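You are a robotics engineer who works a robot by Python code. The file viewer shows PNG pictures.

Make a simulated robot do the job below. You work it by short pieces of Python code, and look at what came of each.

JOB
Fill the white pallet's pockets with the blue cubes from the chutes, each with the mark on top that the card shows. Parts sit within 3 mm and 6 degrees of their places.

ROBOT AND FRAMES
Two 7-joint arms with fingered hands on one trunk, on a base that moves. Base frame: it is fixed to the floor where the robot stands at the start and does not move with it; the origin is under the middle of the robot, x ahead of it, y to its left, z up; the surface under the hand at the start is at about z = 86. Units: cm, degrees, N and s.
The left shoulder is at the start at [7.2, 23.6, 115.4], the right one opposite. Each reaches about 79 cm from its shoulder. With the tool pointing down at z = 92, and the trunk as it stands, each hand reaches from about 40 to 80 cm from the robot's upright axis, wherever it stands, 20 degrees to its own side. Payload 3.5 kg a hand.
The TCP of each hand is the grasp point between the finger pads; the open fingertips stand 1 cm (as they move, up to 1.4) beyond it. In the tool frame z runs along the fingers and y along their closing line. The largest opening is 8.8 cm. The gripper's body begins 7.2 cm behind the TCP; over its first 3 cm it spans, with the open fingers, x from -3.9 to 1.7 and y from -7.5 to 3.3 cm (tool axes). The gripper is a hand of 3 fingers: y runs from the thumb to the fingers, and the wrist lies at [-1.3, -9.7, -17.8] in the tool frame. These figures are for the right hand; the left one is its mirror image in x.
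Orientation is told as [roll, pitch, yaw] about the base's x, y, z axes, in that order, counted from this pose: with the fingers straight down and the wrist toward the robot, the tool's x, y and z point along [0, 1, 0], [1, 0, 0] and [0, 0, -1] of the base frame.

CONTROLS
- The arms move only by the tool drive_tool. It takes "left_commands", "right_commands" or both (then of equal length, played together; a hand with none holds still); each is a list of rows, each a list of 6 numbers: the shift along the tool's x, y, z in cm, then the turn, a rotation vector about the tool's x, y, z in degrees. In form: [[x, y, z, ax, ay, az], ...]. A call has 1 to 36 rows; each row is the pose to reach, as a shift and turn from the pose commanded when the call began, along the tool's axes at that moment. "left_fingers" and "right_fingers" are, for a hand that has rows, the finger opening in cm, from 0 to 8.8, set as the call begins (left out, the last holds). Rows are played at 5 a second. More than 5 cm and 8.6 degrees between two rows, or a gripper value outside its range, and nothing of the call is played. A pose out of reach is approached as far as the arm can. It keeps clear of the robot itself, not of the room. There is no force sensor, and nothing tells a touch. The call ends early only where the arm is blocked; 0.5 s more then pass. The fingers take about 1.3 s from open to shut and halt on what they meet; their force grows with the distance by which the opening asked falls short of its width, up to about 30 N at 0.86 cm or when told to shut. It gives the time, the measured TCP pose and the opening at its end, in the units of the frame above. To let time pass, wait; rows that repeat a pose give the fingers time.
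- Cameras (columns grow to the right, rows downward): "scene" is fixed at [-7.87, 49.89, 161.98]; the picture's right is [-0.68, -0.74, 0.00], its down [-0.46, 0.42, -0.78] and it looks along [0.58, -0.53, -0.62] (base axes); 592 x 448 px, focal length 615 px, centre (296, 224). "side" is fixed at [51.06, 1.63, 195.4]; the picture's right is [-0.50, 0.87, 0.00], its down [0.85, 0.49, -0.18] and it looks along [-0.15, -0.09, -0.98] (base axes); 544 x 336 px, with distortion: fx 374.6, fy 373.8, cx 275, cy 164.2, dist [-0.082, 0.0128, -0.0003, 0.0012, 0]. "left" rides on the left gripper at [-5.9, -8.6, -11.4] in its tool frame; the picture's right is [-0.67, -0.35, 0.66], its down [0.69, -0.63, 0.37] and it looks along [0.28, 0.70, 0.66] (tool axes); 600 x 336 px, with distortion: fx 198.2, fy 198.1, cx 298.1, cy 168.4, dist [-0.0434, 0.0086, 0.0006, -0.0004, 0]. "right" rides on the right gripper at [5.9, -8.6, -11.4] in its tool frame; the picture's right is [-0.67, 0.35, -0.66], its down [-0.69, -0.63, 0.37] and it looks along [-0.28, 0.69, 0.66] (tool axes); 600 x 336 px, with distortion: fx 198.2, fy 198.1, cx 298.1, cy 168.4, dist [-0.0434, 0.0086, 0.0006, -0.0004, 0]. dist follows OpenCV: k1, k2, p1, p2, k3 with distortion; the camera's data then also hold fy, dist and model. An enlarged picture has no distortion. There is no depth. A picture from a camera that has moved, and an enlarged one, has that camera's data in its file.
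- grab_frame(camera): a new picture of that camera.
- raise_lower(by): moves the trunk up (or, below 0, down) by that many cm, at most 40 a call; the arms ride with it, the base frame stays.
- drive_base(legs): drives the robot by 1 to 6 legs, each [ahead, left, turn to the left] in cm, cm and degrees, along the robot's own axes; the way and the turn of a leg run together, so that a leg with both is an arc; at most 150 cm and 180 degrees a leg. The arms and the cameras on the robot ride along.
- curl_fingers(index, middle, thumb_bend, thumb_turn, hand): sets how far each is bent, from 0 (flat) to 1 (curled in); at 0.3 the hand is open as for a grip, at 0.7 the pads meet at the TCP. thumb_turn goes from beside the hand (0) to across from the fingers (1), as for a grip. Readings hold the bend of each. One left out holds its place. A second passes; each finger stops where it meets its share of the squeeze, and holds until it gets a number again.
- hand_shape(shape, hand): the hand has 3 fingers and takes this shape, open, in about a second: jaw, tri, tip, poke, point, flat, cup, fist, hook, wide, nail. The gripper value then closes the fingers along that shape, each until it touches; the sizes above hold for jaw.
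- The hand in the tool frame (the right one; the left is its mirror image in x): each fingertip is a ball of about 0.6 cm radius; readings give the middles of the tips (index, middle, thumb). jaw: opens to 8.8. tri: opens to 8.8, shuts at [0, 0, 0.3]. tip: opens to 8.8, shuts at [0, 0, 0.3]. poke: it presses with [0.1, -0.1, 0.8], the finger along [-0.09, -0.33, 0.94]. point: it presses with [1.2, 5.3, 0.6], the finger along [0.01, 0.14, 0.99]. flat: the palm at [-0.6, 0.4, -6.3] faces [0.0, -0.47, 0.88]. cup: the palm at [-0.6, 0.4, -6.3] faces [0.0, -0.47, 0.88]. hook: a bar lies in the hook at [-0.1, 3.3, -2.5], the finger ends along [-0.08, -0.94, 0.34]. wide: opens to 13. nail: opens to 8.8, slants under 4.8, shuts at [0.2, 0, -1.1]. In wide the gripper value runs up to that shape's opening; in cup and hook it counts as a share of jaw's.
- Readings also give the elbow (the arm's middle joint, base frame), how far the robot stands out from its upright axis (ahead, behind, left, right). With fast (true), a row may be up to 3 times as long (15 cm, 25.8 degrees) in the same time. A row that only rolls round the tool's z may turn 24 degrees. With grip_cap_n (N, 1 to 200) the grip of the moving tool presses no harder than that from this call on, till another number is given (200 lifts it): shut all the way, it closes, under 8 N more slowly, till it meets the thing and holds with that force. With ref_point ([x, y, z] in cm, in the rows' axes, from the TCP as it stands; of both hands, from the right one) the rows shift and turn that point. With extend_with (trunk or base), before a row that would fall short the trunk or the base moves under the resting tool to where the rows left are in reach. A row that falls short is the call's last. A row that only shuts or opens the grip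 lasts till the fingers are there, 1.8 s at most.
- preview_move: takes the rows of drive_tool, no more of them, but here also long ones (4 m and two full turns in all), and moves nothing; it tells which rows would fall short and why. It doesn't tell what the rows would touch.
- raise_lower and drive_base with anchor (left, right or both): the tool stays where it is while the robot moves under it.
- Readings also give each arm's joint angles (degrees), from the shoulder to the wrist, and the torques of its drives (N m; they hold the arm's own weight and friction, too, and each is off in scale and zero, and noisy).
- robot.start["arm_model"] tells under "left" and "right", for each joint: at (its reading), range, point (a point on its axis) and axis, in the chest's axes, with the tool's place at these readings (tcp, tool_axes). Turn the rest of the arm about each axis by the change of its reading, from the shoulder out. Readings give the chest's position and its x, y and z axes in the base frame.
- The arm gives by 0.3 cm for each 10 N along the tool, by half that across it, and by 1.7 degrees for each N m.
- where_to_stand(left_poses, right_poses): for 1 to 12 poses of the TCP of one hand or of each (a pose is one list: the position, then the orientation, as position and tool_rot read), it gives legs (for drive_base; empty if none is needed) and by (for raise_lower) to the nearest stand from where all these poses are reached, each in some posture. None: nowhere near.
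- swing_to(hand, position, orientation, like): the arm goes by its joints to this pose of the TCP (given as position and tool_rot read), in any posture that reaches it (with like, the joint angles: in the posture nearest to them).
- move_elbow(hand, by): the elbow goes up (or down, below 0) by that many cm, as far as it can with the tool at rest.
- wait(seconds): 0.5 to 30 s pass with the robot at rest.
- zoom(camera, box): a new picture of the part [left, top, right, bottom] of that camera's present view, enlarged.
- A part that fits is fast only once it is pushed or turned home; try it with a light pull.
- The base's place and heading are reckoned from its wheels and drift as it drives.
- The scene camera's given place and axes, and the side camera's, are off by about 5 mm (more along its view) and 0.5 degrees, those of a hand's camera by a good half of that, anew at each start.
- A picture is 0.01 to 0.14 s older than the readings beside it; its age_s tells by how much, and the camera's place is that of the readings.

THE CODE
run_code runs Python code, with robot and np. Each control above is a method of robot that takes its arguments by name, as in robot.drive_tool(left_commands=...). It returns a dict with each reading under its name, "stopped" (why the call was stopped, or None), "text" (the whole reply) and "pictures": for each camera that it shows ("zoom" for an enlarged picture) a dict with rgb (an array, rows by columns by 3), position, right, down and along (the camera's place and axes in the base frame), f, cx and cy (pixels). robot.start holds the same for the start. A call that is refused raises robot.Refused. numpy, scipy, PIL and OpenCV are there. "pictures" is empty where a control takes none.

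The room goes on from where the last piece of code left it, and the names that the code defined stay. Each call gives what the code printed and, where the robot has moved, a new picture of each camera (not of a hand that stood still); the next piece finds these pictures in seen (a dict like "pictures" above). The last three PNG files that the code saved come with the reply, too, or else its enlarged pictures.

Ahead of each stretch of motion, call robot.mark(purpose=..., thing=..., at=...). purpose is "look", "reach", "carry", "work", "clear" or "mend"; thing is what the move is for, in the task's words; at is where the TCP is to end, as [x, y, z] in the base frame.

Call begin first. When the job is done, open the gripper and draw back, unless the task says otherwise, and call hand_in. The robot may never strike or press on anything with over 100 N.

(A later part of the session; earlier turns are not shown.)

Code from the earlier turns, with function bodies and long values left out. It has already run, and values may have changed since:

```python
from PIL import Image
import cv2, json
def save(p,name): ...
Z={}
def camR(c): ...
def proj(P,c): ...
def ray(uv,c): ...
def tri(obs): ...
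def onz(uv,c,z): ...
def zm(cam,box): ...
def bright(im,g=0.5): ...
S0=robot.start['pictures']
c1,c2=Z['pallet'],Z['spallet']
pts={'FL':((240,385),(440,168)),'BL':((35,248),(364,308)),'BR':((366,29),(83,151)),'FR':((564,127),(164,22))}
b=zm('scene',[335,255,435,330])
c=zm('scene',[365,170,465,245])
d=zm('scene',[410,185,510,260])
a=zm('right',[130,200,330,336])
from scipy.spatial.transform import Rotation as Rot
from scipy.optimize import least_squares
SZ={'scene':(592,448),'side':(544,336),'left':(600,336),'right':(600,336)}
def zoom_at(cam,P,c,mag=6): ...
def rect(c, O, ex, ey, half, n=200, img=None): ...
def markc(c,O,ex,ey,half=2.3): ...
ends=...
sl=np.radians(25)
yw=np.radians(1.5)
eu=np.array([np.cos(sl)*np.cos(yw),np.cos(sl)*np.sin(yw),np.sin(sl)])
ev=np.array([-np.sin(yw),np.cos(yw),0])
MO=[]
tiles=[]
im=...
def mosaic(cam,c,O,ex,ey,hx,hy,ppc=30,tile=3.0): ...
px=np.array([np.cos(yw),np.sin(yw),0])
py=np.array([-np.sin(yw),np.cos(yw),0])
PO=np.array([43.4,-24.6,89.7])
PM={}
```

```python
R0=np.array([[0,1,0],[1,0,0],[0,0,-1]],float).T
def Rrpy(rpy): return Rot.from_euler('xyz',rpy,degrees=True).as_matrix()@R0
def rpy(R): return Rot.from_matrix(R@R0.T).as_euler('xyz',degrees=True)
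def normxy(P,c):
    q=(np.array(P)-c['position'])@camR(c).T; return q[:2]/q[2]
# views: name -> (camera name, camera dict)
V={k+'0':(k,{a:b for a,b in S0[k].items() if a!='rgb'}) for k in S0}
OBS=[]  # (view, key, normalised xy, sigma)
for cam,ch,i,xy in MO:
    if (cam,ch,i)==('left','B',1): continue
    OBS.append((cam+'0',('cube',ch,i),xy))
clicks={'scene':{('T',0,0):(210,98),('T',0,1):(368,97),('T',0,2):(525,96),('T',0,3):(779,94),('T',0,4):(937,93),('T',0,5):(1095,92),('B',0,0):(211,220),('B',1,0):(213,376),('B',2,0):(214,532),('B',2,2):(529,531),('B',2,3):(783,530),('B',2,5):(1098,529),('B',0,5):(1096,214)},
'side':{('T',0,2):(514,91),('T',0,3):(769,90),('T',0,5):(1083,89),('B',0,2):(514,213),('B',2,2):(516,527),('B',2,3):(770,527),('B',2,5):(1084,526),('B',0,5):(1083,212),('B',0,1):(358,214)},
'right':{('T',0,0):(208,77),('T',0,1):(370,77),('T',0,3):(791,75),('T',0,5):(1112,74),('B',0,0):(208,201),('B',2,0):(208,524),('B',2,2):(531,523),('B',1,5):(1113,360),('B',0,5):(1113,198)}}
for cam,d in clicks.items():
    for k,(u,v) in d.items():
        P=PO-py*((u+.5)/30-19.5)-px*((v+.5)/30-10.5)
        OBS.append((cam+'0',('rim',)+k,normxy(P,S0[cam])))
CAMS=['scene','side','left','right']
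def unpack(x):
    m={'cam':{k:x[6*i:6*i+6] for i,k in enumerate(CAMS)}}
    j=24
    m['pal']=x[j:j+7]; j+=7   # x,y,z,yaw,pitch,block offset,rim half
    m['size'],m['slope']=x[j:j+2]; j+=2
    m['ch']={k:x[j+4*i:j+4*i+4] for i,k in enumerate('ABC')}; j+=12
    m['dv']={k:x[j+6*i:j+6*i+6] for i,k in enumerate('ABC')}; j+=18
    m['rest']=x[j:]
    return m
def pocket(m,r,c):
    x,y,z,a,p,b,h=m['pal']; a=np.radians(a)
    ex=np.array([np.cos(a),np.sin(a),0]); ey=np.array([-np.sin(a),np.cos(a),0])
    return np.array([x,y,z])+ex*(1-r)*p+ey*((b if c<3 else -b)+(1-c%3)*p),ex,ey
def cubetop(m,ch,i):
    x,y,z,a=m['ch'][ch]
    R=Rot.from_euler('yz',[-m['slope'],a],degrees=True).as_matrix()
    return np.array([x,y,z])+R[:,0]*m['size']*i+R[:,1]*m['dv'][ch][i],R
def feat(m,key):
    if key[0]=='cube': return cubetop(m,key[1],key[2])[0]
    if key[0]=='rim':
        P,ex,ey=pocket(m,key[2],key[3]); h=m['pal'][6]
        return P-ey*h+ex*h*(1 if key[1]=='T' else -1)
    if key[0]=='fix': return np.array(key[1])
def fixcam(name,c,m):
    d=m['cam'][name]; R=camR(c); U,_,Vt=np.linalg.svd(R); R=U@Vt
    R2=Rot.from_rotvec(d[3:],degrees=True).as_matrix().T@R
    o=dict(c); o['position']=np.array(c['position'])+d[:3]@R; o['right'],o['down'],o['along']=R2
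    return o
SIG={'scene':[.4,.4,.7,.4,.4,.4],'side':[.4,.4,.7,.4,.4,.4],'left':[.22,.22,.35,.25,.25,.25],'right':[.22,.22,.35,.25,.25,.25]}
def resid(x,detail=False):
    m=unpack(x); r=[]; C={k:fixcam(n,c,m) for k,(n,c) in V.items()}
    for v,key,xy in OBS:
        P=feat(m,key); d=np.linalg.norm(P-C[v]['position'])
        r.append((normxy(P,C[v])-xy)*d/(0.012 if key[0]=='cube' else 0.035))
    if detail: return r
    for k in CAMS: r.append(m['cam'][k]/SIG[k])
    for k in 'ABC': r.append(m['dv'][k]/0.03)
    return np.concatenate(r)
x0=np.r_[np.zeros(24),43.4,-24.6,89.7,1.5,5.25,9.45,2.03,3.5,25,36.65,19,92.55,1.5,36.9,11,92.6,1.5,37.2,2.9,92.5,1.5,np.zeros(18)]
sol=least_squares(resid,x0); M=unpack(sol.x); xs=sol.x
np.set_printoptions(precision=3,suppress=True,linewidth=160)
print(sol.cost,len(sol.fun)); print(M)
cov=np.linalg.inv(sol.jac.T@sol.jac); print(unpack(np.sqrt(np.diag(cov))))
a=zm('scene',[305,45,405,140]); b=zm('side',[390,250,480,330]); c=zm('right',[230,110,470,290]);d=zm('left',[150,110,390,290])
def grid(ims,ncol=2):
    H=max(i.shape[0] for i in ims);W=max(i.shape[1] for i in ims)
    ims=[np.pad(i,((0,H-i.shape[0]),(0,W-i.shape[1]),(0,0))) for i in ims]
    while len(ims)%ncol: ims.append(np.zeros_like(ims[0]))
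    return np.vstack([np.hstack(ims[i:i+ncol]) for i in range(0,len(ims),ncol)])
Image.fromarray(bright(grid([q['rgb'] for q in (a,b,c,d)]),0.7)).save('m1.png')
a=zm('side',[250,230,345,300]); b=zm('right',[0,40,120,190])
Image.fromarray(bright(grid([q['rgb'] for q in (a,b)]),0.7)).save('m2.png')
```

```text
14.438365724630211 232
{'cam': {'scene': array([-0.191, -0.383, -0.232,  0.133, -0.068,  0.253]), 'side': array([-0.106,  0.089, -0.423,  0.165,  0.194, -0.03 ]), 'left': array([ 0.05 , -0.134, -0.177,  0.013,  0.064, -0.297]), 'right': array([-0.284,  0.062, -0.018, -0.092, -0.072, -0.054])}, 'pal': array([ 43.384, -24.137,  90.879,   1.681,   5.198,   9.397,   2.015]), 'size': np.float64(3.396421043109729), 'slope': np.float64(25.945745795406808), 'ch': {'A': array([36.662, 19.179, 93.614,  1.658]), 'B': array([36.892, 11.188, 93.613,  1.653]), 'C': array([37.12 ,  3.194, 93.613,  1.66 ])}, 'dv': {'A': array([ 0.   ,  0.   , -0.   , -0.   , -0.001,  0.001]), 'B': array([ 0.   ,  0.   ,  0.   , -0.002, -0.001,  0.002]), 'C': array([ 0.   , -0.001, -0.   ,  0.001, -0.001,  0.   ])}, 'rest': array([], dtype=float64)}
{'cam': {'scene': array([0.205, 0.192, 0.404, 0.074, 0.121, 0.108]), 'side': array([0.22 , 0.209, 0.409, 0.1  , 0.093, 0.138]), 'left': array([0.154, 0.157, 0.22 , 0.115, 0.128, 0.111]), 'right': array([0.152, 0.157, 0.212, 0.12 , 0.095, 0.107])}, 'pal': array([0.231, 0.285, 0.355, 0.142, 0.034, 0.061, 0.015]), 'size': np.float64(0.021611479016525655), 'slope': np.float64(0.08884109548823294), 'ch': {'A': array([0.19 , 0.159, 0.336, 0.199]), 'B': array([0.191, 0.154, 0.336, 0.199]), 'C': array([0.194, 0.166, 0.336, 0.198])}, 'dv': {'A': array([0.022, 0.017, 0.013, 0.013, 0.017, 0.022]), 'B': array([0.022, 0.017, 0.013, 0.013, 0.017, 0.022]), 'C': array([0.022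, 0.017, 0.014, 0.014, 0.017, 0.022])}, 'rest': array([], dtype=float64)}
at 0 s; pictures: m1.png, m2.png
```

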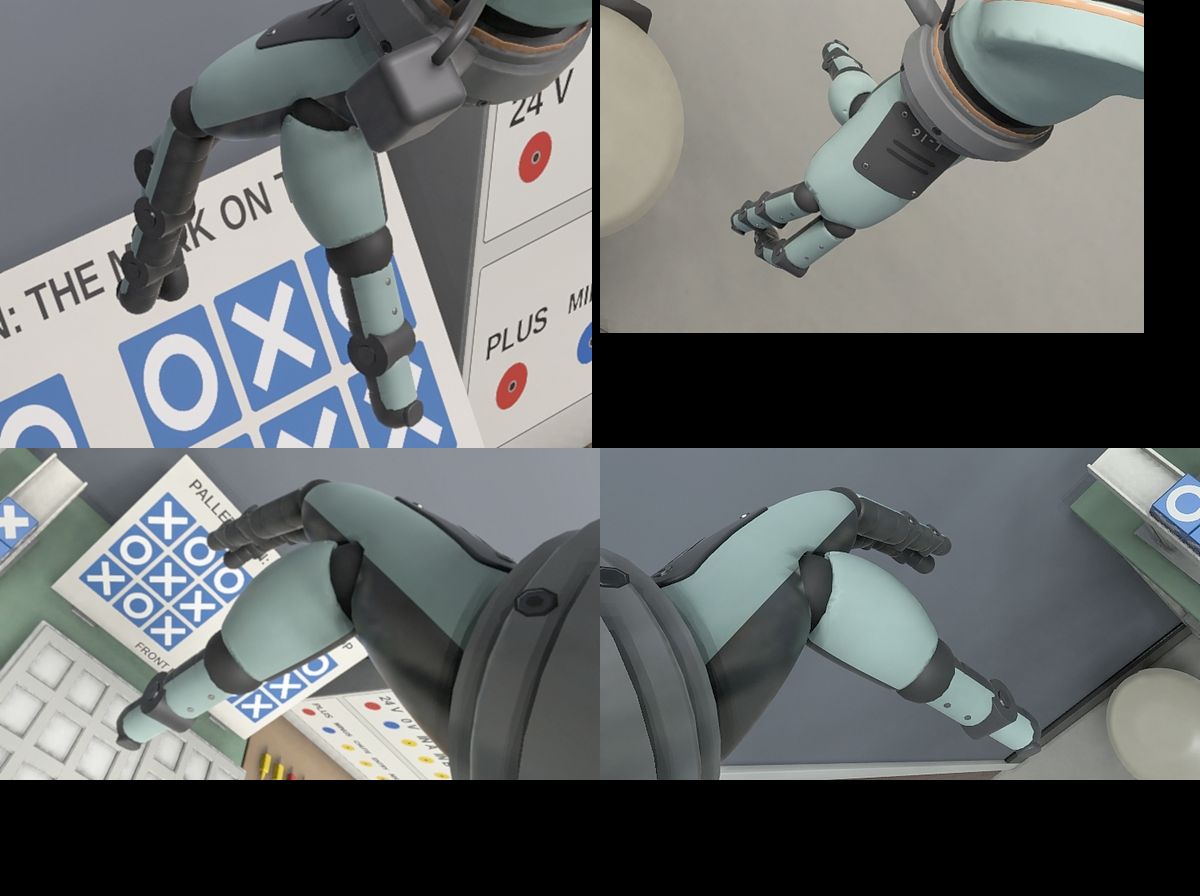

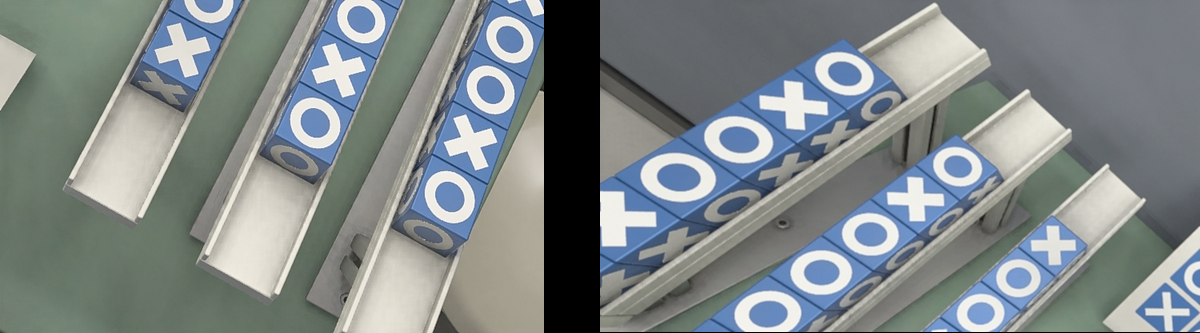

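```python
def tips(st,hand):
    R=Rrpy(st[hand+'_tool_rot']); return np.array(st[hand+'_position'])+np.array(st[hand+'_fingertips'])@R.T
def overlay_tips(z,name,T,m):
    c=fixcam(name,z,m); im=bright(z['rgb'],0.6).copy()
    for P in T:
        uv=proj(P,c)[0]-.5; d=(P-c['position'])@c['along']
        cv2.circle(im,tuple(int(round(a*16)) for a in uv),int(16*0.6*c['f']/d),(255,0,0),1,cv2.LINE_AA,4)
    return im
ims=[]
for cam,hand in [('scene','right'),('side','right'),('side','left'),('scene','left')]:
    T=tips(robot.start,hand); z=zoom_at(cam,T.mean(0) if (cam,hand)!=('scene','left') else T[2],S0[cam]); ims.append(overlay_tips(z,cam,T,M))
Image.fromarray(grid(ims)).save('m1.png')
ims=[]
for cam in ['right','left']:
    T=tips(robot.start,cam)
    for P in (T[0],T[2]):
        z=zoom_at(cam,P,S0[cam]); ims.append(overlay_tips(z,cam,T,M))
Image.fromarray(grid(ims)).save('m2.png')
def Rhand(lean,yaw=1.66):
    # closing line across the chutes; lean>0: the wrist leans away from the robot
    return Rot.from_euler('zyz',[90,lean,yaw],degrees=True).as_matrix()@R0
def row_from(P0,Ra,P,R):
    return list(np.r_[Ra.T@(np.array(P)-P0),Rot.from_matrix(Ra.T@R).as_rotvec(degrees=True)])
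P0=np.array(robot.start['right_position']); Ra=Rrpy(robot.start['right_tool_rot'])
def prev(poses):
    r=robot.preview_move(right_commands=[row_from(P0,Ra,P,R) for P,R in poses]); return r
r=prev([(cubetop(M,'C',5)[0],Rhand(-26)),(pocket(M,0,5)[0]+[0,0,2],Rhand(0)),(cubetop(M,'A',5)[0],Rhand(-26)),(pocket(M,2,0)[0]+[0,0,2],Rhand(0))]); print(r)
```

```text
{'stopped': None, 'text': 'right hand would fall short: row 1, 2, 3 (row 1: joint 7 at its end (1 is at the shoulder); short by 3.0 cm and 12.0 degrees; another posture of the arm reaches the last pose; with extend_with the robot looks for a place from which the rows are in reach)\nright fingertips at the last pose, as now bent (base frame): [[36.9, -4.9, 92.9], [38.3, -4.7, 92.8], [37.7, -14.8, 92.9]]', 'right hand would fall short': 'row 1, 2, 3 (row 1: joint 7 at its end (1 is at the shoulder); short by 3.0 cm and 12.0 degrees; another posture of the arm reaches the last pose; with extend_with the robot looks for a place from which the rows are in reach)', 'right fingertips at the last pose, as now bent (base frame)': [[36.9, -4.9, 92.9], [38.3, -4.7, 92.8], [37.7, -14.8, 92.9]], 'pictures': {}}
at 0 s; pictures: scene, side, m1.png, m2.png
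```

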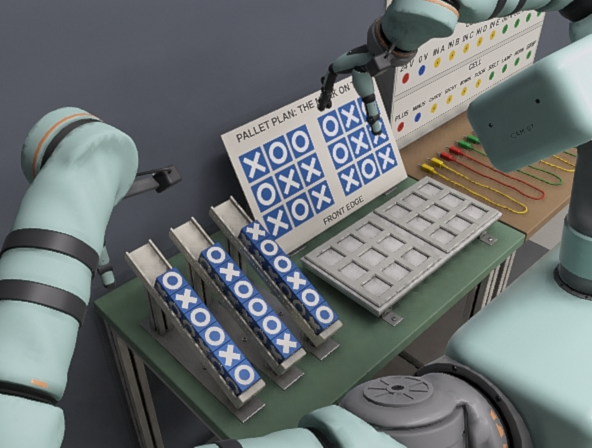

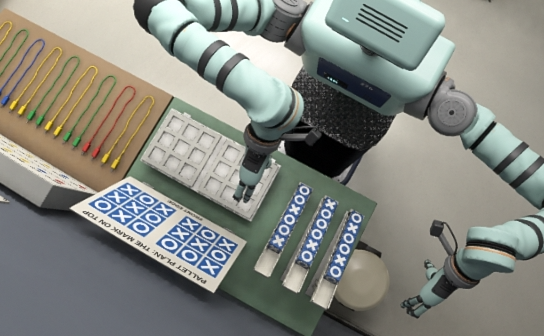

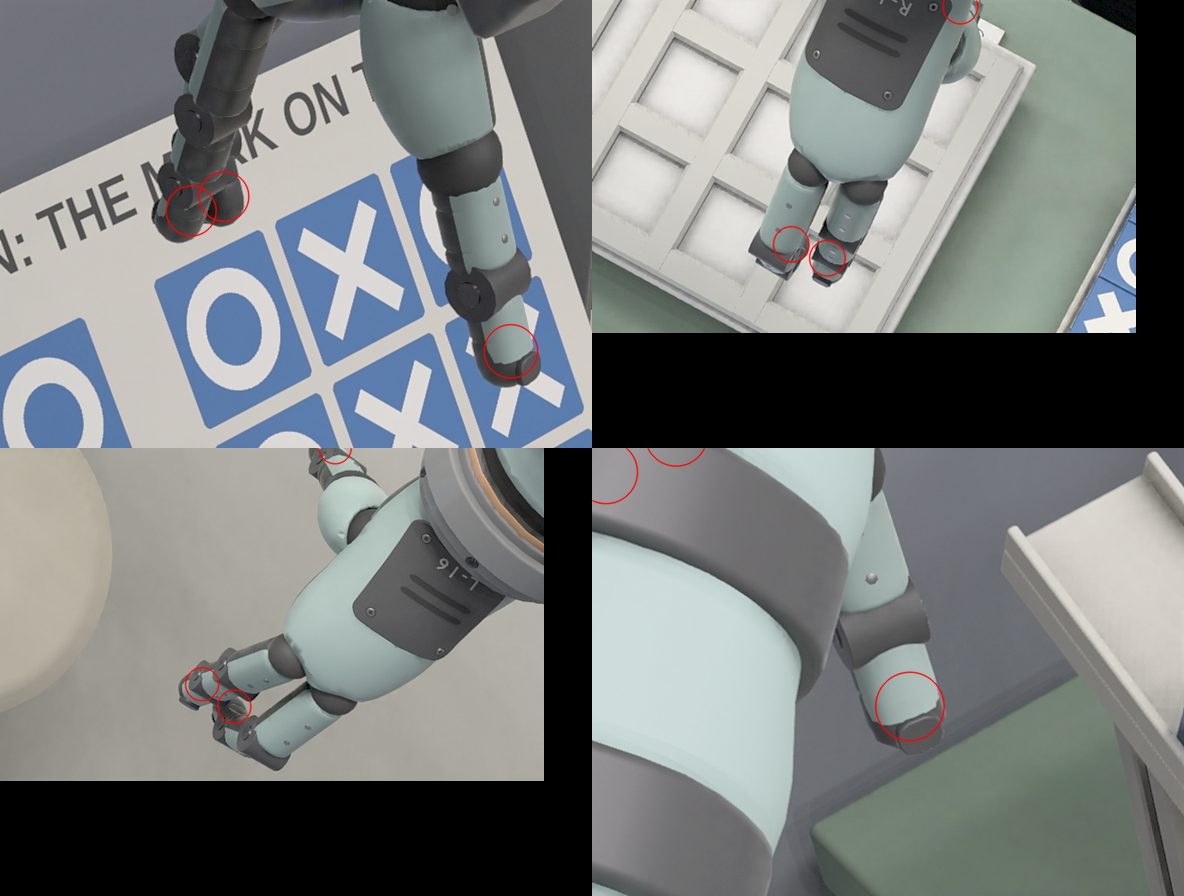

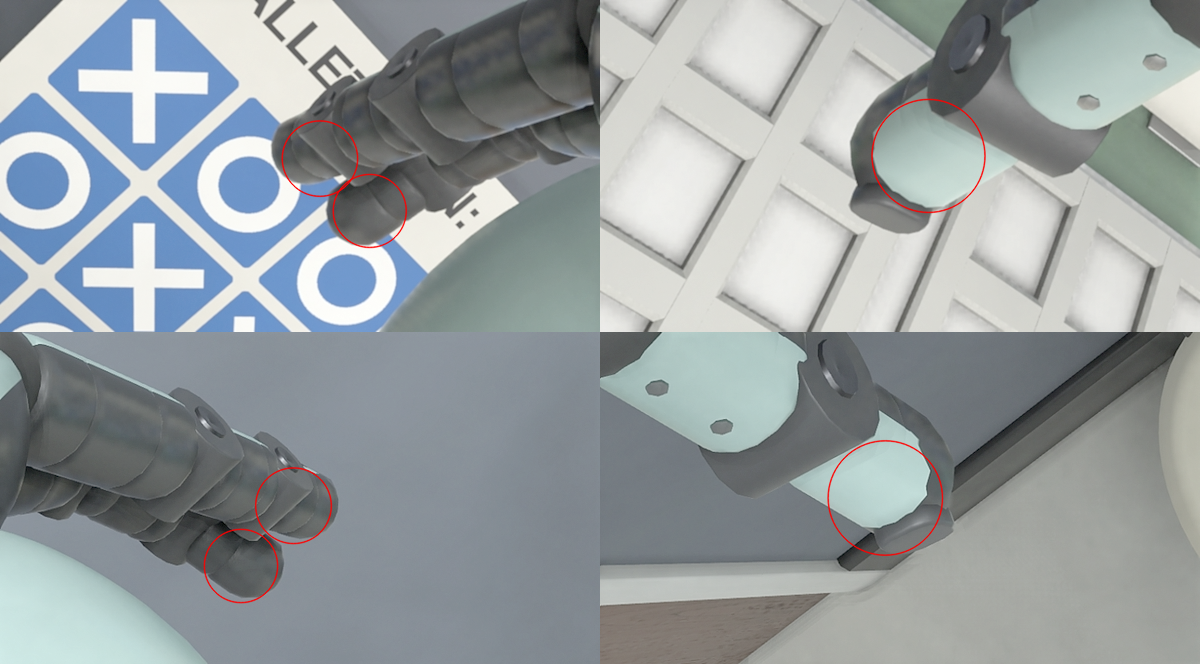

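```python
AM=robot.start['arm_model']
CH_P=np.array(robot.start['chest position']); CH_R=np.array(robot.start['chest axes']).T
def fk(q,hand='right',chest=None):
    cp,cr=(CH_P,CH_R) if chest is None else chest
    a=AM[hand]; R=np.eye(3); t=np.zeros(3); pts=[];axs=[]
    for i in range(7):
        p=np.array(a['point'][i]); ax=np.array(a['axis'][i]); ax=ax/np.linalg.norm(ax)
        pts.append(R@p+t); axs.append(R@ax)
        Ri=cv2.Rodrigues(ax*np.radians(q[i]-a['at'][i]))[0]
        t=t+R@(p-Ri@p); R=R@Ri
    P=cp+cr@(R@np.array(a['tcp'])+t); Rt=cr@R@np.array(a['tool_axes']).T
    return P,Rt,np.array(pts)@cr.T+cp,np.array(axs)@cr.T
def ik(P,R,q0,hand='right',it=60,center=0.0,chest=None):
    q=np.array(q0,float); rg=np.array(AM[hand]['range']); mid=rg.mean(1); hw=(rg[:,1]-rg[:,0])/2
    for k in range(it):
        p,r,pts,axs=fk(q,hand,chest)
        e=np.r_[(P-p)/20,cv2.Rodrigues(R@r.T)[0].ravel()]
        J=np.vstack([np.cross(axs,p-pts).T/20,axs.T])
        Ji=J.T@np.linalg.inv(J@J.T+1e-4*np.eye(6))
        dq=Ji@e
        if center and k<it-8:
            u=(q-mid)/hw; dq+=(np.eye(7)-Ji@J)@(-center*u**5)
        dq=np.degrees(dq); s=np.abs(dq).max()
        if s>15: dq*=15/s
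        q=np.clip(q+dq,rg[:,0],rg[:,1])
        if s<1e-3: break
    p,r,pts,axs=fk(q,hand,chest)
    err=np.linalg.norm(P-p)+20*np.linalg.norm(cv2.Rodrigues(R@r.T)[0])
    return q,err,np.minimum(q-rg[:,0],rg[:,1]-q).min(),pts
print(fk(AM['right']['at'])[0],rpy(fk(AM['right']['at'])[1]))
rng=np.random.default_rng(0)
def sols(P,R,hand='right',n=30):
    rg=np.array(AM[hand]['range']); out=[]
    for k in range(n):
        q,err,mg,pts=ik(P,R,rng.uniform(rg[:,0],rg[:,1]),hand,100,0.5)
        if err<0.1 and not any(np.abs(q-o[0]).max()<20 for o in out): out.append((q,mg,pts[3]))
    return sorted(out,key=lambda o:-o[1])
tests={'C5':(cubetop(M,'C',5)[0],Rhand(-26)),'A0':(cubetop(M,'A',0)[0],Rhand(-26)),'p05':(pocket(M,0,5)[0]+[0,0,2],Rhand(0)),'p20':(pocket(M,2,0)[0]+[0,0,2],Rhand(0)),'p25f':(pocket(M,2,5)[0]+[0,0,2],Rhand(-45)),'B3f':(cubetop(M,'B',3)[0],Rhand(19))}
for k,(P,R) in tests.items():
    print(k)
    for q,mg,el in sols(P,R): print('  ',q.round(0),round(mg),el.round(0))
```

```text
[ 42.97   -7.103 121.374] [ 0.068 -0.052  0.024]
C5
   [ 85.  41. -62. 100.  93. -65.  -5.] 44 [ 36. -33. 114.]
   [  84.   40.  -59.  100. -125.   67.  139.] 33 [ 36. -33. 113.]
   [ 135.   36. -129.   99.  -14.    7.  103.] 18 [ 32. -24. 135.]
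   [ 140.   31. -136.   99. -131.  -10. -127.] 11 [ 31. -22. 136.]
A0
   [116.  15. -98. 105.  60. -47.  56.] 38 [ 36. -15. 124.]
   [ 88.  13. -75. 105.  65. -74.  37.] 36 [ 37. -19. 110.]
   [ 127.   12. -107.  105. -146.   37. -131.] 18 [ 33. -13. 128.]
   [ 39. -21. -39. 103. 152. 113. 104.] 2 [ 19. -10.  91.]
p05
   [ 69.  81. -70.  75. -72.  91.  62.] 66 [ 22. -50. 116.]
   [  45.   66.  -21.   74.  146. -117.  -42.] 18 [ 22. -49. 107.]
   [106.  18. 129.  75.  39. 134. -29.] 18 [ 38. -24. 119.]
   [ 112.   74. -142.   74. -164.  -76.  -95.] 0 [ 26. -45. 126.]
p20
   [  58.   61.  -49.  124. -109.   74.  135.] 20 [ 27. -45. 108.]
   [ 63.  63. -56. 124. 113. -69.  -5.] 20 [ 27. -45. 110.]
   [ 90.  70. -89. 124. -86.  44. 139.] 20 [ 29. -45. 120.]
p25f
   [-22.  67.  25. 119. -86.  61.  56.] 25 [ -1. -52. 105.]
   [-11.  50.  30. 120. 122. -85. -78.] 24 [  0. -48.  97.]
   [ 32. 119. -65. 122.  14.  32. -13.] 22 [  7. -52. 127.]
   [ -22.  135.  -25.  119. -108.  -49.  160.] 12 [ 14. -47. 132.]
   [118.  35. 143. 120.  54. 122. -94.] 4 [ 35. -30. 127.]
B3f
   [104.  23. -90.  66. -56.  68. 123.] 46 [ 37. -21. 120.]
   [ 81.  13. -46.  65. 126. -98.   5.] 36 [ 36. -20. 108.]
   [ 127.   14. -134.   65. -140.  -63.  -55.] 13 [ 34. -14. 128.]
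at 0 s; pictures: none, as the robot has not moved
```

```python
F=lambda n,c: fixcam(n,c,M)
print('card TL',tri([((75,154),F('scene',Z['card'])),((414,304),F('side',Z['scard']))]))
print('card BR',tri([((513,252),F('scene',Z['card'])),((205,16),F('side',Z['scard']))]))
print('chute C top end',tri([((279,13),F('scene',Z['chutes'])),((137,216),F('side',Z['schutes']))]))
print('table corner',tri([((22,209),F('scene',Z['chutes'])),((318,164),F('left',Z['lch']))]))
q0=np.array(AM['right']['at'])
Pc,Rc=cubetop(M,'C',5)
for P,R in [(Pc+Rc[:,2]*12,Rhand(-26)),(Pc+Rc[:,2]*16,Rhand(-26))]:
  for like in ([85,41,-62,100,93,-65,-5],[110,41,-90,100,60,-40,30]):
    for cen in (0,0.5):
        q1,err,mg,pts=ik(P,R,like,center=cen); print(P,q1.round(0),err)
        for t in np.linspace(0,1,9):
            p,r,pts,_=fk(q0+(q1-q0)*t); s=P0+(P-P0)*np.clip((p-P0)@(P-P0)/((P-P0)@(P-P0)),0,1)
            print('   ',p.round(0),round(np.linalg.norm(p-s)),r[:,2].round(1),end=';')
        print()
```

```text
card TL (array([ 69.57,  -3.29, 108.42]), [0.0, 0.0])
card BR (array([ 58.49, -43.6 ,  86.69]), [0.0, 0.0])
chute C top end (array([ 61.23,   1.72, 102.16]), [0.06, 0.06])
table corner (array([71.64, 25.12, 85.74]), [0.01, 0.01])
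[ 47.136   3.484 111.834] [ 98.  46. -58. 108. 105. -74.   7.] 3.4603543774195046e-09
    [ 43.  -7. 121.] 1 [ 0.  0. -1.];    [ 37.   1. 120.] 9 [-0.3  0.4 -0.9];    [ 32.   8. 124.] 18 [-0.6  0.7 -0.4];    [ 31.  12. 131.] 24 [-0.5  0.8  0.2];    [ 36.  13. 137.] 26 [-0.1  0.8  0.6];    [ 45.  12. 137.] 25 [0.5 0.6 0.6];    [ 51.  10. 130.] 19 [0.9 0.4 0.1];    [ 52.   7. 120.] 10 [ 0.8  0.2 -0.5];    [ 47.   3. 112.] 0 [ 0.4  0.  -0.9];
[ 47.136   3.484 111.834] [ 96.  45. -55. 108. 105. -77.   8.] 7.765328634523206e-12
    [ 43.  -7. 121.] 1 [ 0.  0. -1.];    [ 37.   1. 120.] 9 [-0.3  0.4 -0.9];    [ 32.   8. 124.] 18 [-0.6  0.7 -0.4];    [ 31.  12. 131.] 25 [-0.5  0.8  0.2];    [ 36.  13. 137.] 27 [-0.1  0.8  0.6];    [ 45.  12. 137.] 25 [0.5 0.6 0.6];    [ 51.  10. 131.] 19 [0.9 0.4 0.1];    [ 52.   7. 120.] 10 [ 0.8  0.2 -0.5];    [ 47.   3. 112.] 0 [ 0.4  0.  -0.9];
[ 47.136   3.484 111.834] [126.  53. -94. 108. 114. -42.  -5.] 9.780501427190355e-12
    [ 43.  -7. 121.] 1 [ 0.  0. -1.];    [ 37.  -1. 119.] 8 [-0.4  0.3 -0.9];    [ 32.   5. 121.] 15 [-0.6  0.6 -0.5];    [ 31.  10. 126.] 21 [-0.5  0.8 -0. ];    [ 35.  13. 131.] 23 [-0.1  0.9  0.3];    [ 42.  13. 132.] 22 [0.4 0.8 0.4];    [ 48.  11. 127.] 17 [0.8 0.6 0. ];    [ 51.   7. 120.] 9 [ 0.8  0.3 -0.5];    [ 47.   3. 112.] 0 [ 0.4  0.  -0.9];
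[ 47.136   3.484 111.834] [ 99.  47. -59. 108. 106. -73.   7.] 4.021751596069247e-08
    [ 43.  -7. 121.] 1 [ 0.  0. -1.];    [ 37.   1. 120.] 9 [-0.3  0.4 -0.9];    [ 32.   8. 124.] 18 [-0.6  0.7 -0.4];    [ 31.  12. 131.] 24 [-0.5  0.8  0.2];    [ 36.  13. 136.] 26 [-0.1  0.8  0.6];    [ 45.  12. 137.] 24 [0.5 0.6 0.6];    [ 51.  10. 130.] 19 [0.9 0.4 0.1];    [ 52.   7. 120.] 10 [ 0.8  0.2 -0.5];    [ 47.   3. 112.] 0 [ 0.4  0.  -0.9];
[ 45.387   3.433 115.431] [103.  48. -57. 108. 111. -77.  10.] 2.504384158104182e-11
    [ 43.  -7. 121.] 1 [ 0.  0. -1.];    [ 37.   1. 120.] 8 [-0.3  0.4 -0.9];    [ 31.   8. 125.] 17 [-0.6  0.7 -0.4];    [ 30.  12. 132.] 24 [-0.5  0.8  0.2];    [ 35.  13. 139.] 27 [-0.1  0.8  0.6];    [ 43.  12. 139.] 25 [0.5 0.6 0.6];    [ 50.  10. 133.] 19 [0.9 0.4 0.1];    [ 50.   7. 124.] 10 [ 0.8  0.2 -0.5];    [ 45.   3. 115.] 0 [ 0.4  0.  -0.9];
[ 45.387   3.433 115.431] [100.  46. -53. 108. 110. -81.  11.] 8.823923104413139e-12
    [ 43.  -7. 121.] 1 [ 0.  0. -1.];    [ 37.   1. 120.] 8 [-0.3  0.4 -0.9];    [ 31.   8. 125.] 17 [-0.6  0.7 -0.4];    [ 30.  12. 133.] 25 [-0.5  0.8  0.2];    [ 35.  13. 139.] 27 [-0.1  0.8  0.6];    [ 44.  12. 140.] 26 [0.5 0.6 0.6];    [ 50.  10. 133.] 19 [0.9 0.4 0.1];    [ 51.   7. 124.] 10 [ 0.8  0.2 -0.5];    [ 45.   3. 115.] 0 [ 0.4  0.  -0.9];
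[ 45.387   3.433 115.431] [129.  55. -91. 109. 120. -46.  -4.] 3.5253638306568976e-10
    [ 43.  -7. 121.] 1 [ 0.  0. -1.];    [ 37.  -1. 120.] 8 [-0.4  0.3 -0.9];    [ 32.   5. 122.] 15 [-0.6  0.6 -0.5];    [ 30.  10. 128.] 21 [-0.5  0.8  0. ];    [ 34.  13. 134.] 23 [-0.1  0.9  0.4];    [ 41.  13. 135.] 22 [0.4 0.8 0.4];    [ 47.  11. 131.] 17 [0.8 0.6 0.1];    [ 49.   7. 123.] 9 [ 0.8  0.3 -0.5];    [ 45.   3. 115.] 0 [ 0.4  0.  -0.9];
[ 45.387   3.433 115.431] [102.  47. -56. 108. 111. -78.  10.] 5.2965542845030606e-12
    [ 43.  -7. 121.] 1 [ 0.  0. -1.];    [ 37.   1. 120.] 8 [-0.3  0.4 -0.9];    [ 31.   8. 125.] 17 [-0.6  0.7 -0.4];    [ 30.  12. 133.] 24 [-0.5  0.8  0.2];    [ 35.  13. 139.] 27 [-0.1  0.8  0.6];    [ 44.  12. 139.] 25 [0.5 0.6 0.6];    [ 50.  10. 133.] 19 [0.9 0.4 0.1];    [ 50.   7. 124.] 10 [ 0.8  0.2 -0.5];    [ 45.   3. 115.] 0 [ 0.4  0.  -0.9];
at 0 s; pictures: none, as the robot has not moved
```

```python
def path_ik(q,Pa,Ra_,Pb,Rb,n=12,center=0.3,it=25):
    rv=Rot.from_matrix(Rb@Ra_.T).as_rotvec(); worst=999; we=0; m6=999
    for t in np.linspace(0,1,n+1)[1:]:
        q,err,mg,pts=ik(Pa+(Pb-Pa)*t,Rot.from_rotvec(rv*t).as_matrix()@Ra_,q,it=it,center=center)
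        worst=min(worst,mg); we=max(we,err); m6=min(m6,abs(q[5]))
    return q,worst,we,m6,pts[3]
Pa,Ra_=cubetop(M,'C',5)[0],Rhand(-26)
T={}
for ch in 'AC':
    for i in (0,5):
        for l in (-26,-10,22): T[f'{ch}{i} {l}']=(cubetop(M,ch,i)[0],Rhand(l))
for r_,c_ in ((0,0),(0,5),(2,0),(2,5)):
    for l in (16,0,-42): T[f'p{r_}{c_} {l}']=(pocket(M,r_,c_)[0]+[0,0,2],Rhand(l))
for k,(P,R) in T.items():
    s=f'{k:9s}'
    for q in ([85,41,-62,100,93,-65,-5],[84,40,-59,100,-125,67,139]):
        q,w,e,m6,el=path_ik(np.array(q,float),Pa,Ra_,P,R,n=6)
        s+=f' | {q.round(0)} mg {w:.0f} err {e:.1f} j6 {m6:.0f}'
    print(s)
```

```text
A0 -26    | [ 87.  13. -74. 105.  65. -75.  36.] mg 36 err 0.0 j6 66 | [  78.    9.  -67.  105. -164.   84.  163.] mg 0 err 0.2 j6 71
A0 -10    | [ 87.  14. -70.  97.  83. -69.  26.] mg 37 err 0.0 j6 67 | [  77.    9.  -61.   97. -146.   82.  157.] mg 15 err 0.0 j6 71
A0 22     | [ 78.   5. -55.  74. 115. -85.  13.] mg 28 err 0.0 j6 69 | [ 88.  11. -71.  74. -91.  69. 147.] mg 24 err 0.0 j6 69
A5 -26    | [ 93.  12. -61.  73.  85. -67.  -1.] mg 35 err 0.0 j6 67 | [  97.   14.  -67.   74. -125.   62.  146.] mg 26 err 0.0 j6 62
A5 -10    | [ 93.   5. -51.  57. 101. -79.  -8.] mg 28 err 0.0 j6 68 | [105.  11. -75.  57. -93.  62. 132.] mg 32 err 0.0 j6 62
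A5 22     | [ 107.  -11.  -13.    2.  105. -103.  -19.] mg 0 err 4.0 j6 71 | [109. -10. -79.   2. -68. 102.  95.] mg 0 err 4.2 j6 68
C0 -26    | [ 73.  41. -67. 131.  67. -76.  28.] mg 13 err 0.0 j6 65 | [  59.   34.  -54.  131. -162.   90.  149.] mg 2 err 0.0 j6 71
C0 -10    | [ 76.  42. -66. 123.  87. -69.  20.] mg 21 err 0.0 j6 66 | [  62.   34.  -51.  122. -142.   88.  148.] mg 22 err 0.0 j6 70
C0 22     | [ 68.  33. -53. 100. 125. -88.  13.] mg 39 err 0.0 j6 69 | [ 79.  39. -68. 100. -89.  71. 143.] mg 29 err 0.0 j6 70
C5 -26    | [ 82.  38. -57.  99.  92. -70.  -4.] mg 44 err 0.0 j6 66 | [  84.   40.  -59.  100. -125.   67.  139.] mg 33 err 0.0 j6 67
C5 -10    | [ 81.  32. -49.  86. 110. -85.  -6.] mg 46 err 0.0 j6 68 | [ 94.  40. -70.  86. -96.  65. 131.] mg 34 err 0.0 j6 65
C5 22     | [  84.   14.  -31.   48.  132. -121.    4.] mg 32 err 0.0 j6 71 | [ 99.  26. -79.  49. -70.  94. 106.] mg 37 err 0.0 j6 68
p00 16    | [  64.   40.  -41.   82.  134. -104.   -7.] mg 30 err 0.0 j6 69 | [ 83.  52. -76.  83. -75.  78. 109.] mg 37 err 0.0 j6 67
p00 0     | [ 63.  49. -46.  97. 120. -85. -15.] mg 43 err 0.0 j6 67 | [ 79.  57. -71.  98. -87.  65. 119.] mg 36 err 0.0 j6 64
p00 -42   | [ 55.  61. -54. 126.  61. -52. -11.] mg 18 err 0.0 j6 52 | [  42.   50.  -36.  125. -149.   66.  124.] mg 15 err 0.0 j6 66
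p05 16    | [  60.   63.  -39.   57.  161. -132.  -31.] mg 3 err 0.0 j6 68 | [ 78.  71. -82.  57. -77. 112.  55.] mg 42 err 0.0 j6 66
p05 0     | [  45.   67.  -22.   74.  146. -116.  -42.] mg 18 err 0.0 j6 66 | [ 68.  81. -69.  75. -73.  91.  62.] mg 39 err 0.0 j6 64
p05 -42   | [ 10.  67.   5. 101. 123. -70. -82.] mg 26 err 0.0 j6 44 | [ 20.  93. -28. 102. -51.  41.  48.] mg 26 err 0.0 j6 37
p20 16    | [ 60.  55. -49. 112. 130. -86.  -2.] mg 32 err 0.0 j6 68 | [ 73.  62. -68. 112. -84.  70. 129.] mg 32 err 0.0 j6 69
p20 0     | [ 63.  63. -55. 124. 113. -69.  -5.] mg 20 err 0.0 j6 67 | [  59.   61.  -50.  124. -108.   74.  135.] mg 20 err 0.0 j6 69
p20 -42   | [ 42.  64. -50. 144.  51. -65.   4.] mg 0 err 3.2 j6 64 | [  26.   47.  -31.  144. -164.   81.  123.] mg 0 err 2.1 j6 70
p25 16    | [  35.   81.  -28.   89.  161. -115.  -34.] mg 3 err 0.0 j6 67 | [ 62.  91. -69.  90. -73.  98.  68.] mg 34 err 0.0 j6 67
p25 0     | [  16.   80.   -5.   99.  148. -103.  -45.] mg 16 err 0.0 j6 66 | [ 47. 100. -55. 101. -65.  79.  67.] mg 28 err 0.0 j6 63
p25 -42   | [ 115.  122. -139.  120.  164.  -33. -137.] mg 0 err 0.6 j6 19 | [-28.  79.  23. 118. -71.  50.  55.] mg 14 err 0.0 j6 28
at 0 s; pictures: none, as the robot has not moved
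```

```python
Pc,Rc=cubetop(M,'C',5); Rg=Rhand(-13)
Ppre=Pc-Rg[:,2]*10
q1,err,mg,pts=ik(Ppre,Rg,[94,40,-70,86,-96,65,131],center=0.3); print(Ppre,rpy(Rg),q1.round(0),err,mg)
ok=True
for t in np.linspace(0,1,9):
    p,r,pts,_=fk(q0+(q1-q0)*t); print(p.round(0),(p+r@[5.9,-8.6,-11.4]).round(0)); ok&=p[2]>106 and p[0]<62
if ok:
    robot.mark(purpose='reach',thing='blue cube at the top of the right chute',at=Ppre.round(1).tolist())
    st=robot.swing_to(hand='right',position=Ppre.tolist(),orientation=rpy(Rg).tolist(),like=q1.tolist()); print(st['text'])
```

```text
[ 50.136   3.571 110.787] [-13.     0.    91.66] [107.  45. -73.  91. -88.  67. 134.] 2.4114844865188582e-11 37.579198531753065
[ 43.  -7. 121.] [ 34.  -1. 133.]
[ 45.  -4. 121.] [ 39.   0. 135.]
[ 47.  -1. 121.] [ 44.  -1. 136.]
[ 49.  -0. 120.] [ 48.  -4. 135.]
[ 51.   0. 119.] [ 50.  -8. 132.]
[ 52.   0. 117.] [ 50. -10. 128.]
[ 52.   1. 115.] [ 47. -11. 124.]
[ 51.   2. 112.] [ 44.  -9. 121.]
[ 50.   4. 111.] [ 42.  -5. 121.]
time: 4.6
left_position: [45.63, 32.54, 117.3]
left_tool_rot: [0.0, 0.2, 0.1]
left_finger_gap: 8.74
left_shape: jaw
left_bend: [0.3, 0.3, 0.3, 0.97]
left_fingertips: [[-0.47, 4.89, 0.16], [0.96, 5.0, 0.34], [0.08, -5.03, 0.07]]
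left_joint angles: [72.0, 94.3, -28.2, 116.0, 122.3, -105.3, 77.2]
left_joint torques: [7.93, 5.88, 4.97, -2.0, -0.29, 0.19, -0.02]
left_elbow: [16.5, 51.24, 122.78]
right_position: [50.02, 3.6, 110.76]
right_tool_rot: [-13.0, -0.1, 91.7]
right_finger_gap: 8.76
right_shape: jaw
right_bend: [0.3, 0.3, 0.3, 0.97]
right_fingertips: [[0.44, 4.8, 0.18], [-0.88, 5.0, 0.34], [-0.02, -4.95, 0.14]]
right_joint angles: [106.0, 45.5, -71.0, 92.0, -90.3, 67.5, 135.2]
right_joint torques: [14.14, 4.89, 5.59, -2.15, 0.11, -0.26, -0.08]
right_elbow: [35.21, -32.15, 124.56]
trunk travel left (down, up): [-22.5, 23.0]
robot x, y, heading: [0.27, 0.07, -0.0]
stands out: [53.7, 23.0, 58.2, 38.0]
chest position: [1.58, 0.19, 114.94]
chest axes: [[0.99, -0.0001, -0.1409], [0.0, 1.0, -0.0011], [0.1409, 0.0011, 0.99]]
at 5 s; pictures: scene, right, side
```

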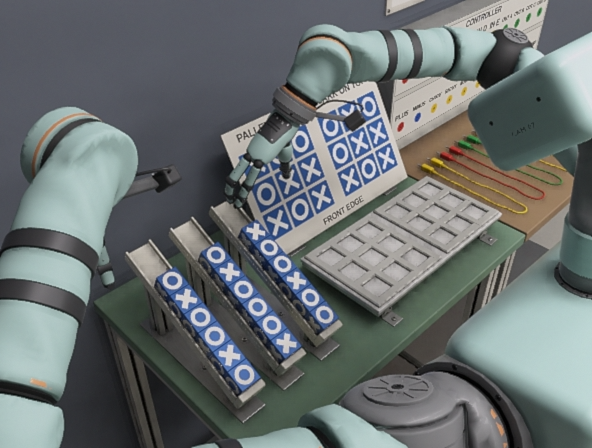

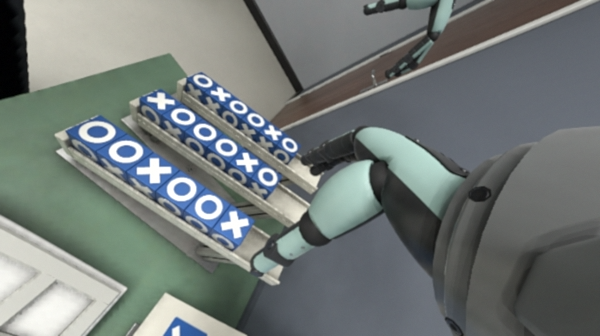

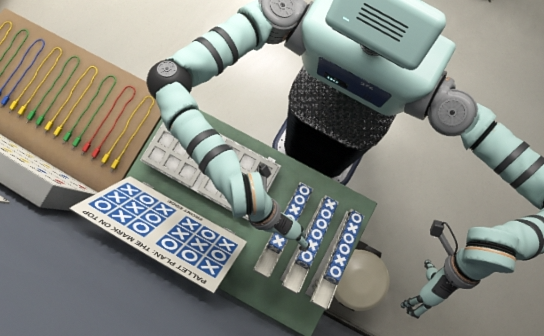

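```python
def add_cube_view(name,cam,c,present):
    V[name]=(cam,{a:b for a,b in c.items() if a!='rgb'}); tl=[]
    for ch,i in present:
        P,R=cubetop(M,ch,i); z=zoom_at(cam,P,F(cam,c),mag=5)
        if z is None: continue
        zf=F(cam,z); res,im=markc(zf,P,R[:,0],R[:,1]); tl.append(cv2.resize(im,(96,96),interpolation=cv2.INTER_AREA))
        if res is not None and 3.6<res[1][0]<4.4:
            OBS.append((name,('cube',ch,i),normxy(res[0],zf))); print(ch,i,(res[0]-P).round(2),np.round(res[1],2))
    return tl
ALL=[(ch,i) for ch in 'ABC' for i in range(6)]
tl=add_cube_view('right1','right',seen['right'],ALL)
Image.fromarray(grid(tl,6)).save('m1.png')
def resid(x,detail=False):
    m=unpack(x); r=[]; C={}; j=0
    for k,(n,c) in V.items():
        C[k]=fixcam(n,c,m)
        if n in('left','right'):
            d=m['rest'][j:j+6]; j+=6
            C[k]=fixcam('d',C[k],{'cam':{'d':d}})
    for v,key,xy in OBS:
        P=feat(m,key); d=np.linalg.norm(P-C[v]['position'])
        r.append((normxy(P,C[v])-xy)*d/(0.012 if key[0]=='cube' else 0.035))
    if detail: return r
    for k in CAMS: r.append(m['cam'][k]/SIG[k])
    for k in 'ABC': r.append(m['dv'][k]/0.01)
    r.append(m['rest']/np.tile([.04,.04,.04,.08,.08,.08],len(m['rest'])//6))
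    r.append([(m['size']-3.4)/0.004,(m['pal'][4]-5.2)/0.004])
    return np.concatenate(r)
def fit():
    global M,xs
    n=63+6*sum(v[0] in('left','right') for v in V.values())
    x=np.r_[xs,np.zeros(n-len(xs))]
    sol=least_squares(resid,x,loss='soft_l1',f_scale=2.0); xs=sol.x; M=unpack(xs)
    sd=unpack(np.sqrt(np.diag(np.linalg.inv(sol.jac.T@sol.jac))))
    print('cost',round(sol.cost,1),len(sol.fun))
    for k in ('cam','pal','slope','ch','rest'): print(k,M[k])
    print('sd pal',sd['pal'],'ch',sd['ch']['C'],'cam',sd['cam']['right'])
fit()
Image.fromarray(bright(zm('scene',[205,110,325,210])['rgb'],0.7)).save('m2.png')
```

```text
A 0 [-0.23 -0.04 -0.11] [4.   2.76 2.76]
A 1 [-0.24 -0.03 -0.12] [4.25 2.62 2.67]
A 2 [-0.25 -0.02 -0.12] [4.14 2.81 2.81]
A 3 [-0.26 -0.01 -0.13] [4.13 2.81 2.81]
A 4 [-0.26  0.01 -0.13] [4.27 2.64 2.67]
A 5 [-0.26  0.01 -0.13] [4.06 2.76 2.81]
B 0 [-0.24 -0.01 -0.12] [4.25 2.64 2.67]
B 1 [-0.25  0.   -0.12] [4.01 2.76 2.76]
B 2 [-0.25  0.01 -0.12] [4.03 2.76 2.78]
B 3 [-0.26  0.02 -0.12] [4.01 2.76 2.76]
B 4 [-0.26  0.03 -0.13] [4.24 2.67 2.64]
B 5 [-0.26  0.04 -0.12] [4.07 2.81 2.81]
C 0 [-0.25  0.01 -0.12] [3.97 2.76 2.76]
C 1 [-0.25  0.02 -0.12] [3.96 2.76 2.76]
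C 2 [-0.26  0.03 -0.13] [4.24 2.67 2.67]
C 3 [-0.26  0.03 -0.12] [3.98 2.76 2.76]
C 4 [-0.25  0.04 -0.12] [4.02 2.78 2.78]
C 5 [-0.25  0.05 -0.12] [4.24 2.67 2.67]
cost 16.7 288
cam {'scene': array([-0.051, -0.293, -0.334,  0.159, -0.037,  0.318]), 'side': array([-0.092, -0.159, -0.43 ,  0.132,  0.183,  0.039]), 'left': array([ 0.156, -0.08 , -0.29 ,  0.08 ,  0.063, -0.242]), 'right': array([-0.267,  0.267, -0.139, -0.049,  0.012,  0.052])}
pal [ 43.204 -24.263  90.835   1.607   5.201   9.405   2.019]
slope 26.00106145522245
ch {'A': array([36.524, 19.095, 93.567,  1.595]), 'B': array([36.744, 11.097, 93.566,  1.591]), 'C': array([36.963,  3.096, 93.567,  1.592])}
rest [-0.032  0.006  0.015 -0.039 -0.016 -0.035  0.005 -0.003 -0.003  0.008  0.006 -0.023  0.023  0.002 -0.017  0.034  0.017  0.041]
sd pal [0.092 0.065 0.201 0.143 0.004 0.013 0.008] ch [0.06  0.06  0.194 0.154] cam [0.135 0.066 0.14  0.117 0.081 0.109]
at 5 s; pictures: m1.png, m2.png
```

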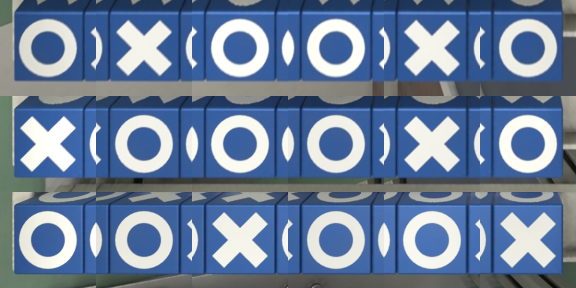

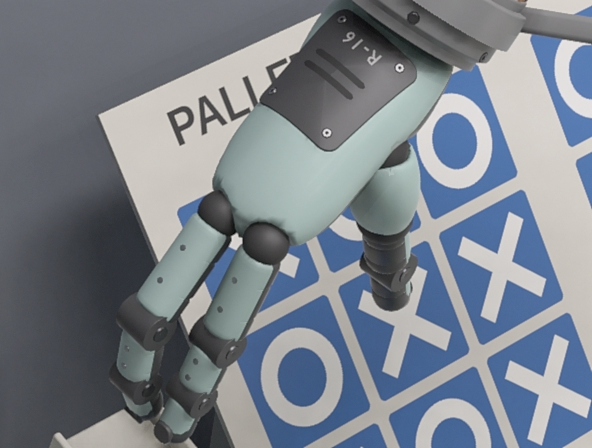

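```python
from scipy.interpolate import PchipInterpolator
CMD={'P':Ppre.copy(),'R':Rg.copy()}
def rows_for(way,vmax=4.4,wmax=7.6,acc=1.5,v0=0.9,v1=0.6):
    """way: list of (P,R); a smooth path through them from the commanded pose, eased at both ends"""
    P0,Ra=CMD['P'],CMD['R']
    X=np.array([np.zeros(6)]+[row_from(P0,Ra,P,R) for P,R in way])
    W=np.array([Ra@x[:3] for x in X]); Y=np.c_[W,X[:,3:]]
    def dist(Y): 
        d=np.diff(Y,axis=0); return np.maximum(np.linalg.norm(d[:,:3],axis=1),np.linalg.norm(d[:,3:],axis=1)*vmax/wmax)
    s=np.r_[0,np.cumsum(dist(Y))]
    f=PchipInterpolator(s,Y); ss=np.linspace(0,s[-1],400); D=f(ss); L=np.r_[0,np.cumsum(dist(D))]
    n=1
    while True:
        k=np.arange(n); v=np.minimum(np.minimum(v0+acc*k,v1*1.75**(n-1-k)),vmax); v=np.minimum(v,v1+acc*(n-1-k))
        if v.sum()>=L[-1]: break
        n+=1
    sv=np.cumsum(v)*L[-1]/v.sum(); Q=f(np.interp(sv,L,ss)); Q[-1]=Y[-1]
    return [list(np.r_[Ra.T@q[:3],q[3:]].round(4)) for q in Q]
def short(st):
    P=np.array(st['right_position']); R=Rrpy(st['right_tool_rot'])
    print('t',st['time'],'stop',st['stopped'],'pos',P,'err',(P-CMD['P']).round(2),'roterr',Rot.from_matrix(R@CMD['R'].T).as_rotvec(degrees=True).round(1),'gap',st['right_finger_gap'],'tips',st['right_fingertips'],'q',np.round(st['right_joint angles']).astype(int).tolist())
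def go(way,fingers=None,check=True,**kw):
    global ST
    extra={k:kw.pop(k) for k in ('grip_cap_n',) if k in kw}
    rows=rows_for(way,**kw); assert len(rows)<=36
    if check:
        r=robot.preview_move(right_commands=rows)
        if 'right hand would fall short' in r and not str(r['right hand would fall short']).startswith('no'): raise RuntimeError(r['text'])
    if fingers is not None: extra['right_fingers']=fingers
    ST=robot.drive_tool(right_commands=rows,**extra)
    CMD['P'],CMD['R']=np.array(way[-1][0],float),way[-1][1].copy()
    short(ST)
    if ST['stopped']: raise RuntimeError(ST['text'])
    return ST
def grip(w,**kw):
    global ST
    ST=robot.drive_tool(right_commands=[[0]*6],right_fingers=w,**kw); short(ST); return ST
GP=np.array([-0.1,0,0.3])   # middle of the three tips in the tool frame
Pc,Rc=cubetop(M,'C',5); Rg=Rhand(-13,1.6)
Pg=Pc-Rc[:,2]*1.05-Rg@GP
print(Pg, robot.preview_move(right_commands=rows_for([(Pg,Rg)]))['text'])
robot.mark(purpose='reach',thing='blue cube at the top of the right chute',at=Pg.round(1).tolist())
go([(Pg-Rg[:,2]*4,Rg),(Pg,Rg)],fingers=5.0,vmax=3.0)
```

```text
[ 52.53    3.529 100.345] every row is in reach
right fingertips at the last pose, as now bent (base frame): [[51.9, 8.4, 100.0], [53.3, 8.6, 100.3], [52.7, -1.5, 100.2]]
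t 6.3 stop None pos [ 52.41   3.7  100.23] err [-0.12  0.17 -0.11] roterr [0.1 0.1 0.1] gap 4.98 tips [[0.57, 3.1, 0.35], [-0.91, 3.12, 0.23], [0.05, -3.22, 0.29]] q [97, 42, -77, 90, -94, 57, 135]
at 6 s; pictures: scene, right, side
```

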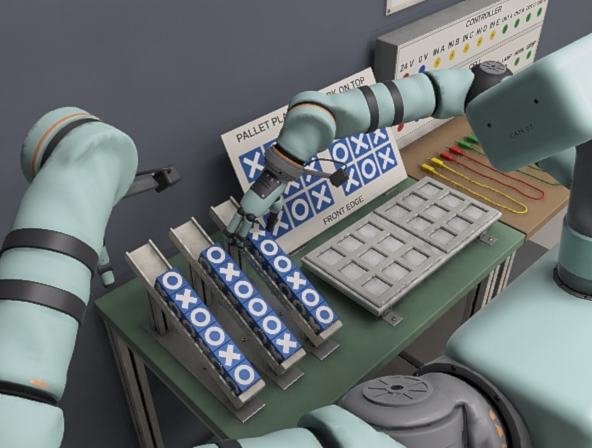

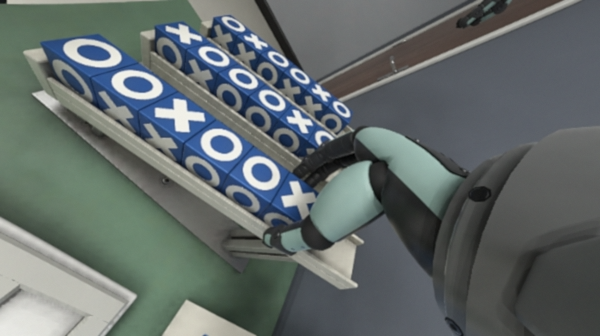

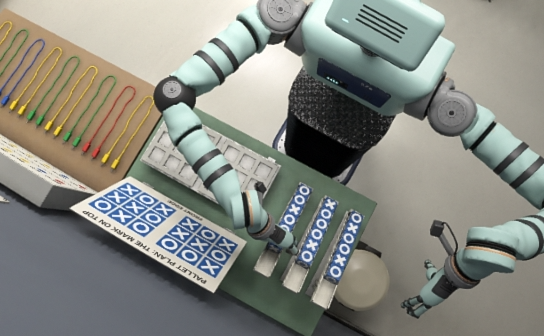

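```python
tl=add_cube_view('right2','right',seen['right'],[('C',i) for i in range(5)]+[('B',i) for i in range(4)])
fit()
Pc,Rc=cubetop(M,'C',5)
print('tips in cube frame',(tips(ST,'right')-Pc)@Rc)
def draw_cube(z,name,C,R,im=None,col=(255,255,0)):
    c=F(name,z) if name else z; im=bright(z['rgb'],0.6).copy() if im is None else im
    cs=np.array([[a,b,d] for a in(-1,1) for b in(-1,1) for d in(-1,1)])*1.7
    uv=proj(C+cs@R.T,c)-.5
    for i in range(8):
        for j in range(i):
            if (cs[i]!=cs[j]).sum()==1: cv2.line(im,tuple((uv[i]*16).round().astype(int).tolist()),tuple((uv[j]*16).round().astype(int).tolist()),col,1,cv2.LINE_AA,4)
    return im
ims=[]
for cam,mag in (('scene',6),('right',3),('side',6)):
    z=zoom_at(cam,Pc,seen[cam],mag); im=overlay_tips(z,cam,tips(ST,'right'),M); ims.append(draw_cube(z,cam,Pc-Rc[:,2]*1.7,Rc,im))
Image.fromarray(grid(ims)).save('m1.png')
```

```text
C 0 [ 0.15 -0.05  0.07] [3.87 2.76 2.76]
C 1 [ 0.12 -0.05  0.06] [3.89 2.76 2.76]
C 2 [ 0.09 -0.04  0.05] [4.06 2.62 2.62]
C 3 [ 0.07 -0.04  0.04] [3.91 2.76 2.76]
C 4 [ 0.06 -0.04  0.03] [3.94 2.76 2.76]
B 0 [ 0.15 -0.11  0.07] [4.14 2.62 2.67]
B 1 [ 0.12 -0.09  0.06] [3.98 2.76 2.78]
B 2 [ 0.09 -0.08  0.04] [3.99 2.76 2.78]
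B 3 [ 0.08 -0.08  0.04] [3.96 2.76 2.76]
cost 18.3 312
cam {'scene': array([-0.044, -0.28 , -0.343,  0.161, -0.063,  0.333]), 'side': array([-0.097, -0.166, -0.436,  0.106,  0.189,  0.028]), 'left': array([ 0.143, -0.074, -0.275,  0.078,  0.034, -0.24 ]), 'right': array([-0.266,  0.251, -0.132, -0.03 , -0.   ,  0.067])}
pal [ 43.24  -24.241  90.808   1.614   5.201   9.406   2.02 ]
slope 26.024382249080084
ch {'A': array([36.548, 19.124, 93.552,  1.597]), 'B': array([36.77 , 11.124, 93.549,  1.593]), 'C': array([36.991,  3.122, 93.545,  1.592])}
rest [-0.042  0.008  0.024 -0.033 -0.009 -0.041  0.005 -0.002 -0.003  0.008  0.004 -0.022  0.028  0.025  0.003  0.02   0.054  0.01   0.003 -0.026 -0.029  0.009
 -0.044  0.037]
sd pal [0.088 0.061 0.199 0.142 0.004 0.013 0.008] ch [0.053 0.055 0.192 0.153] cam [0.134 0.063 0.139 0.112 0.075 0.105]
tips in cube frame [[-0.842  3.249 -0.967]
 [ 0.627  3.271 -1.186]
 [-0.316 -3.07  -1.041]]
at 6 s; pictures: m1.png
```

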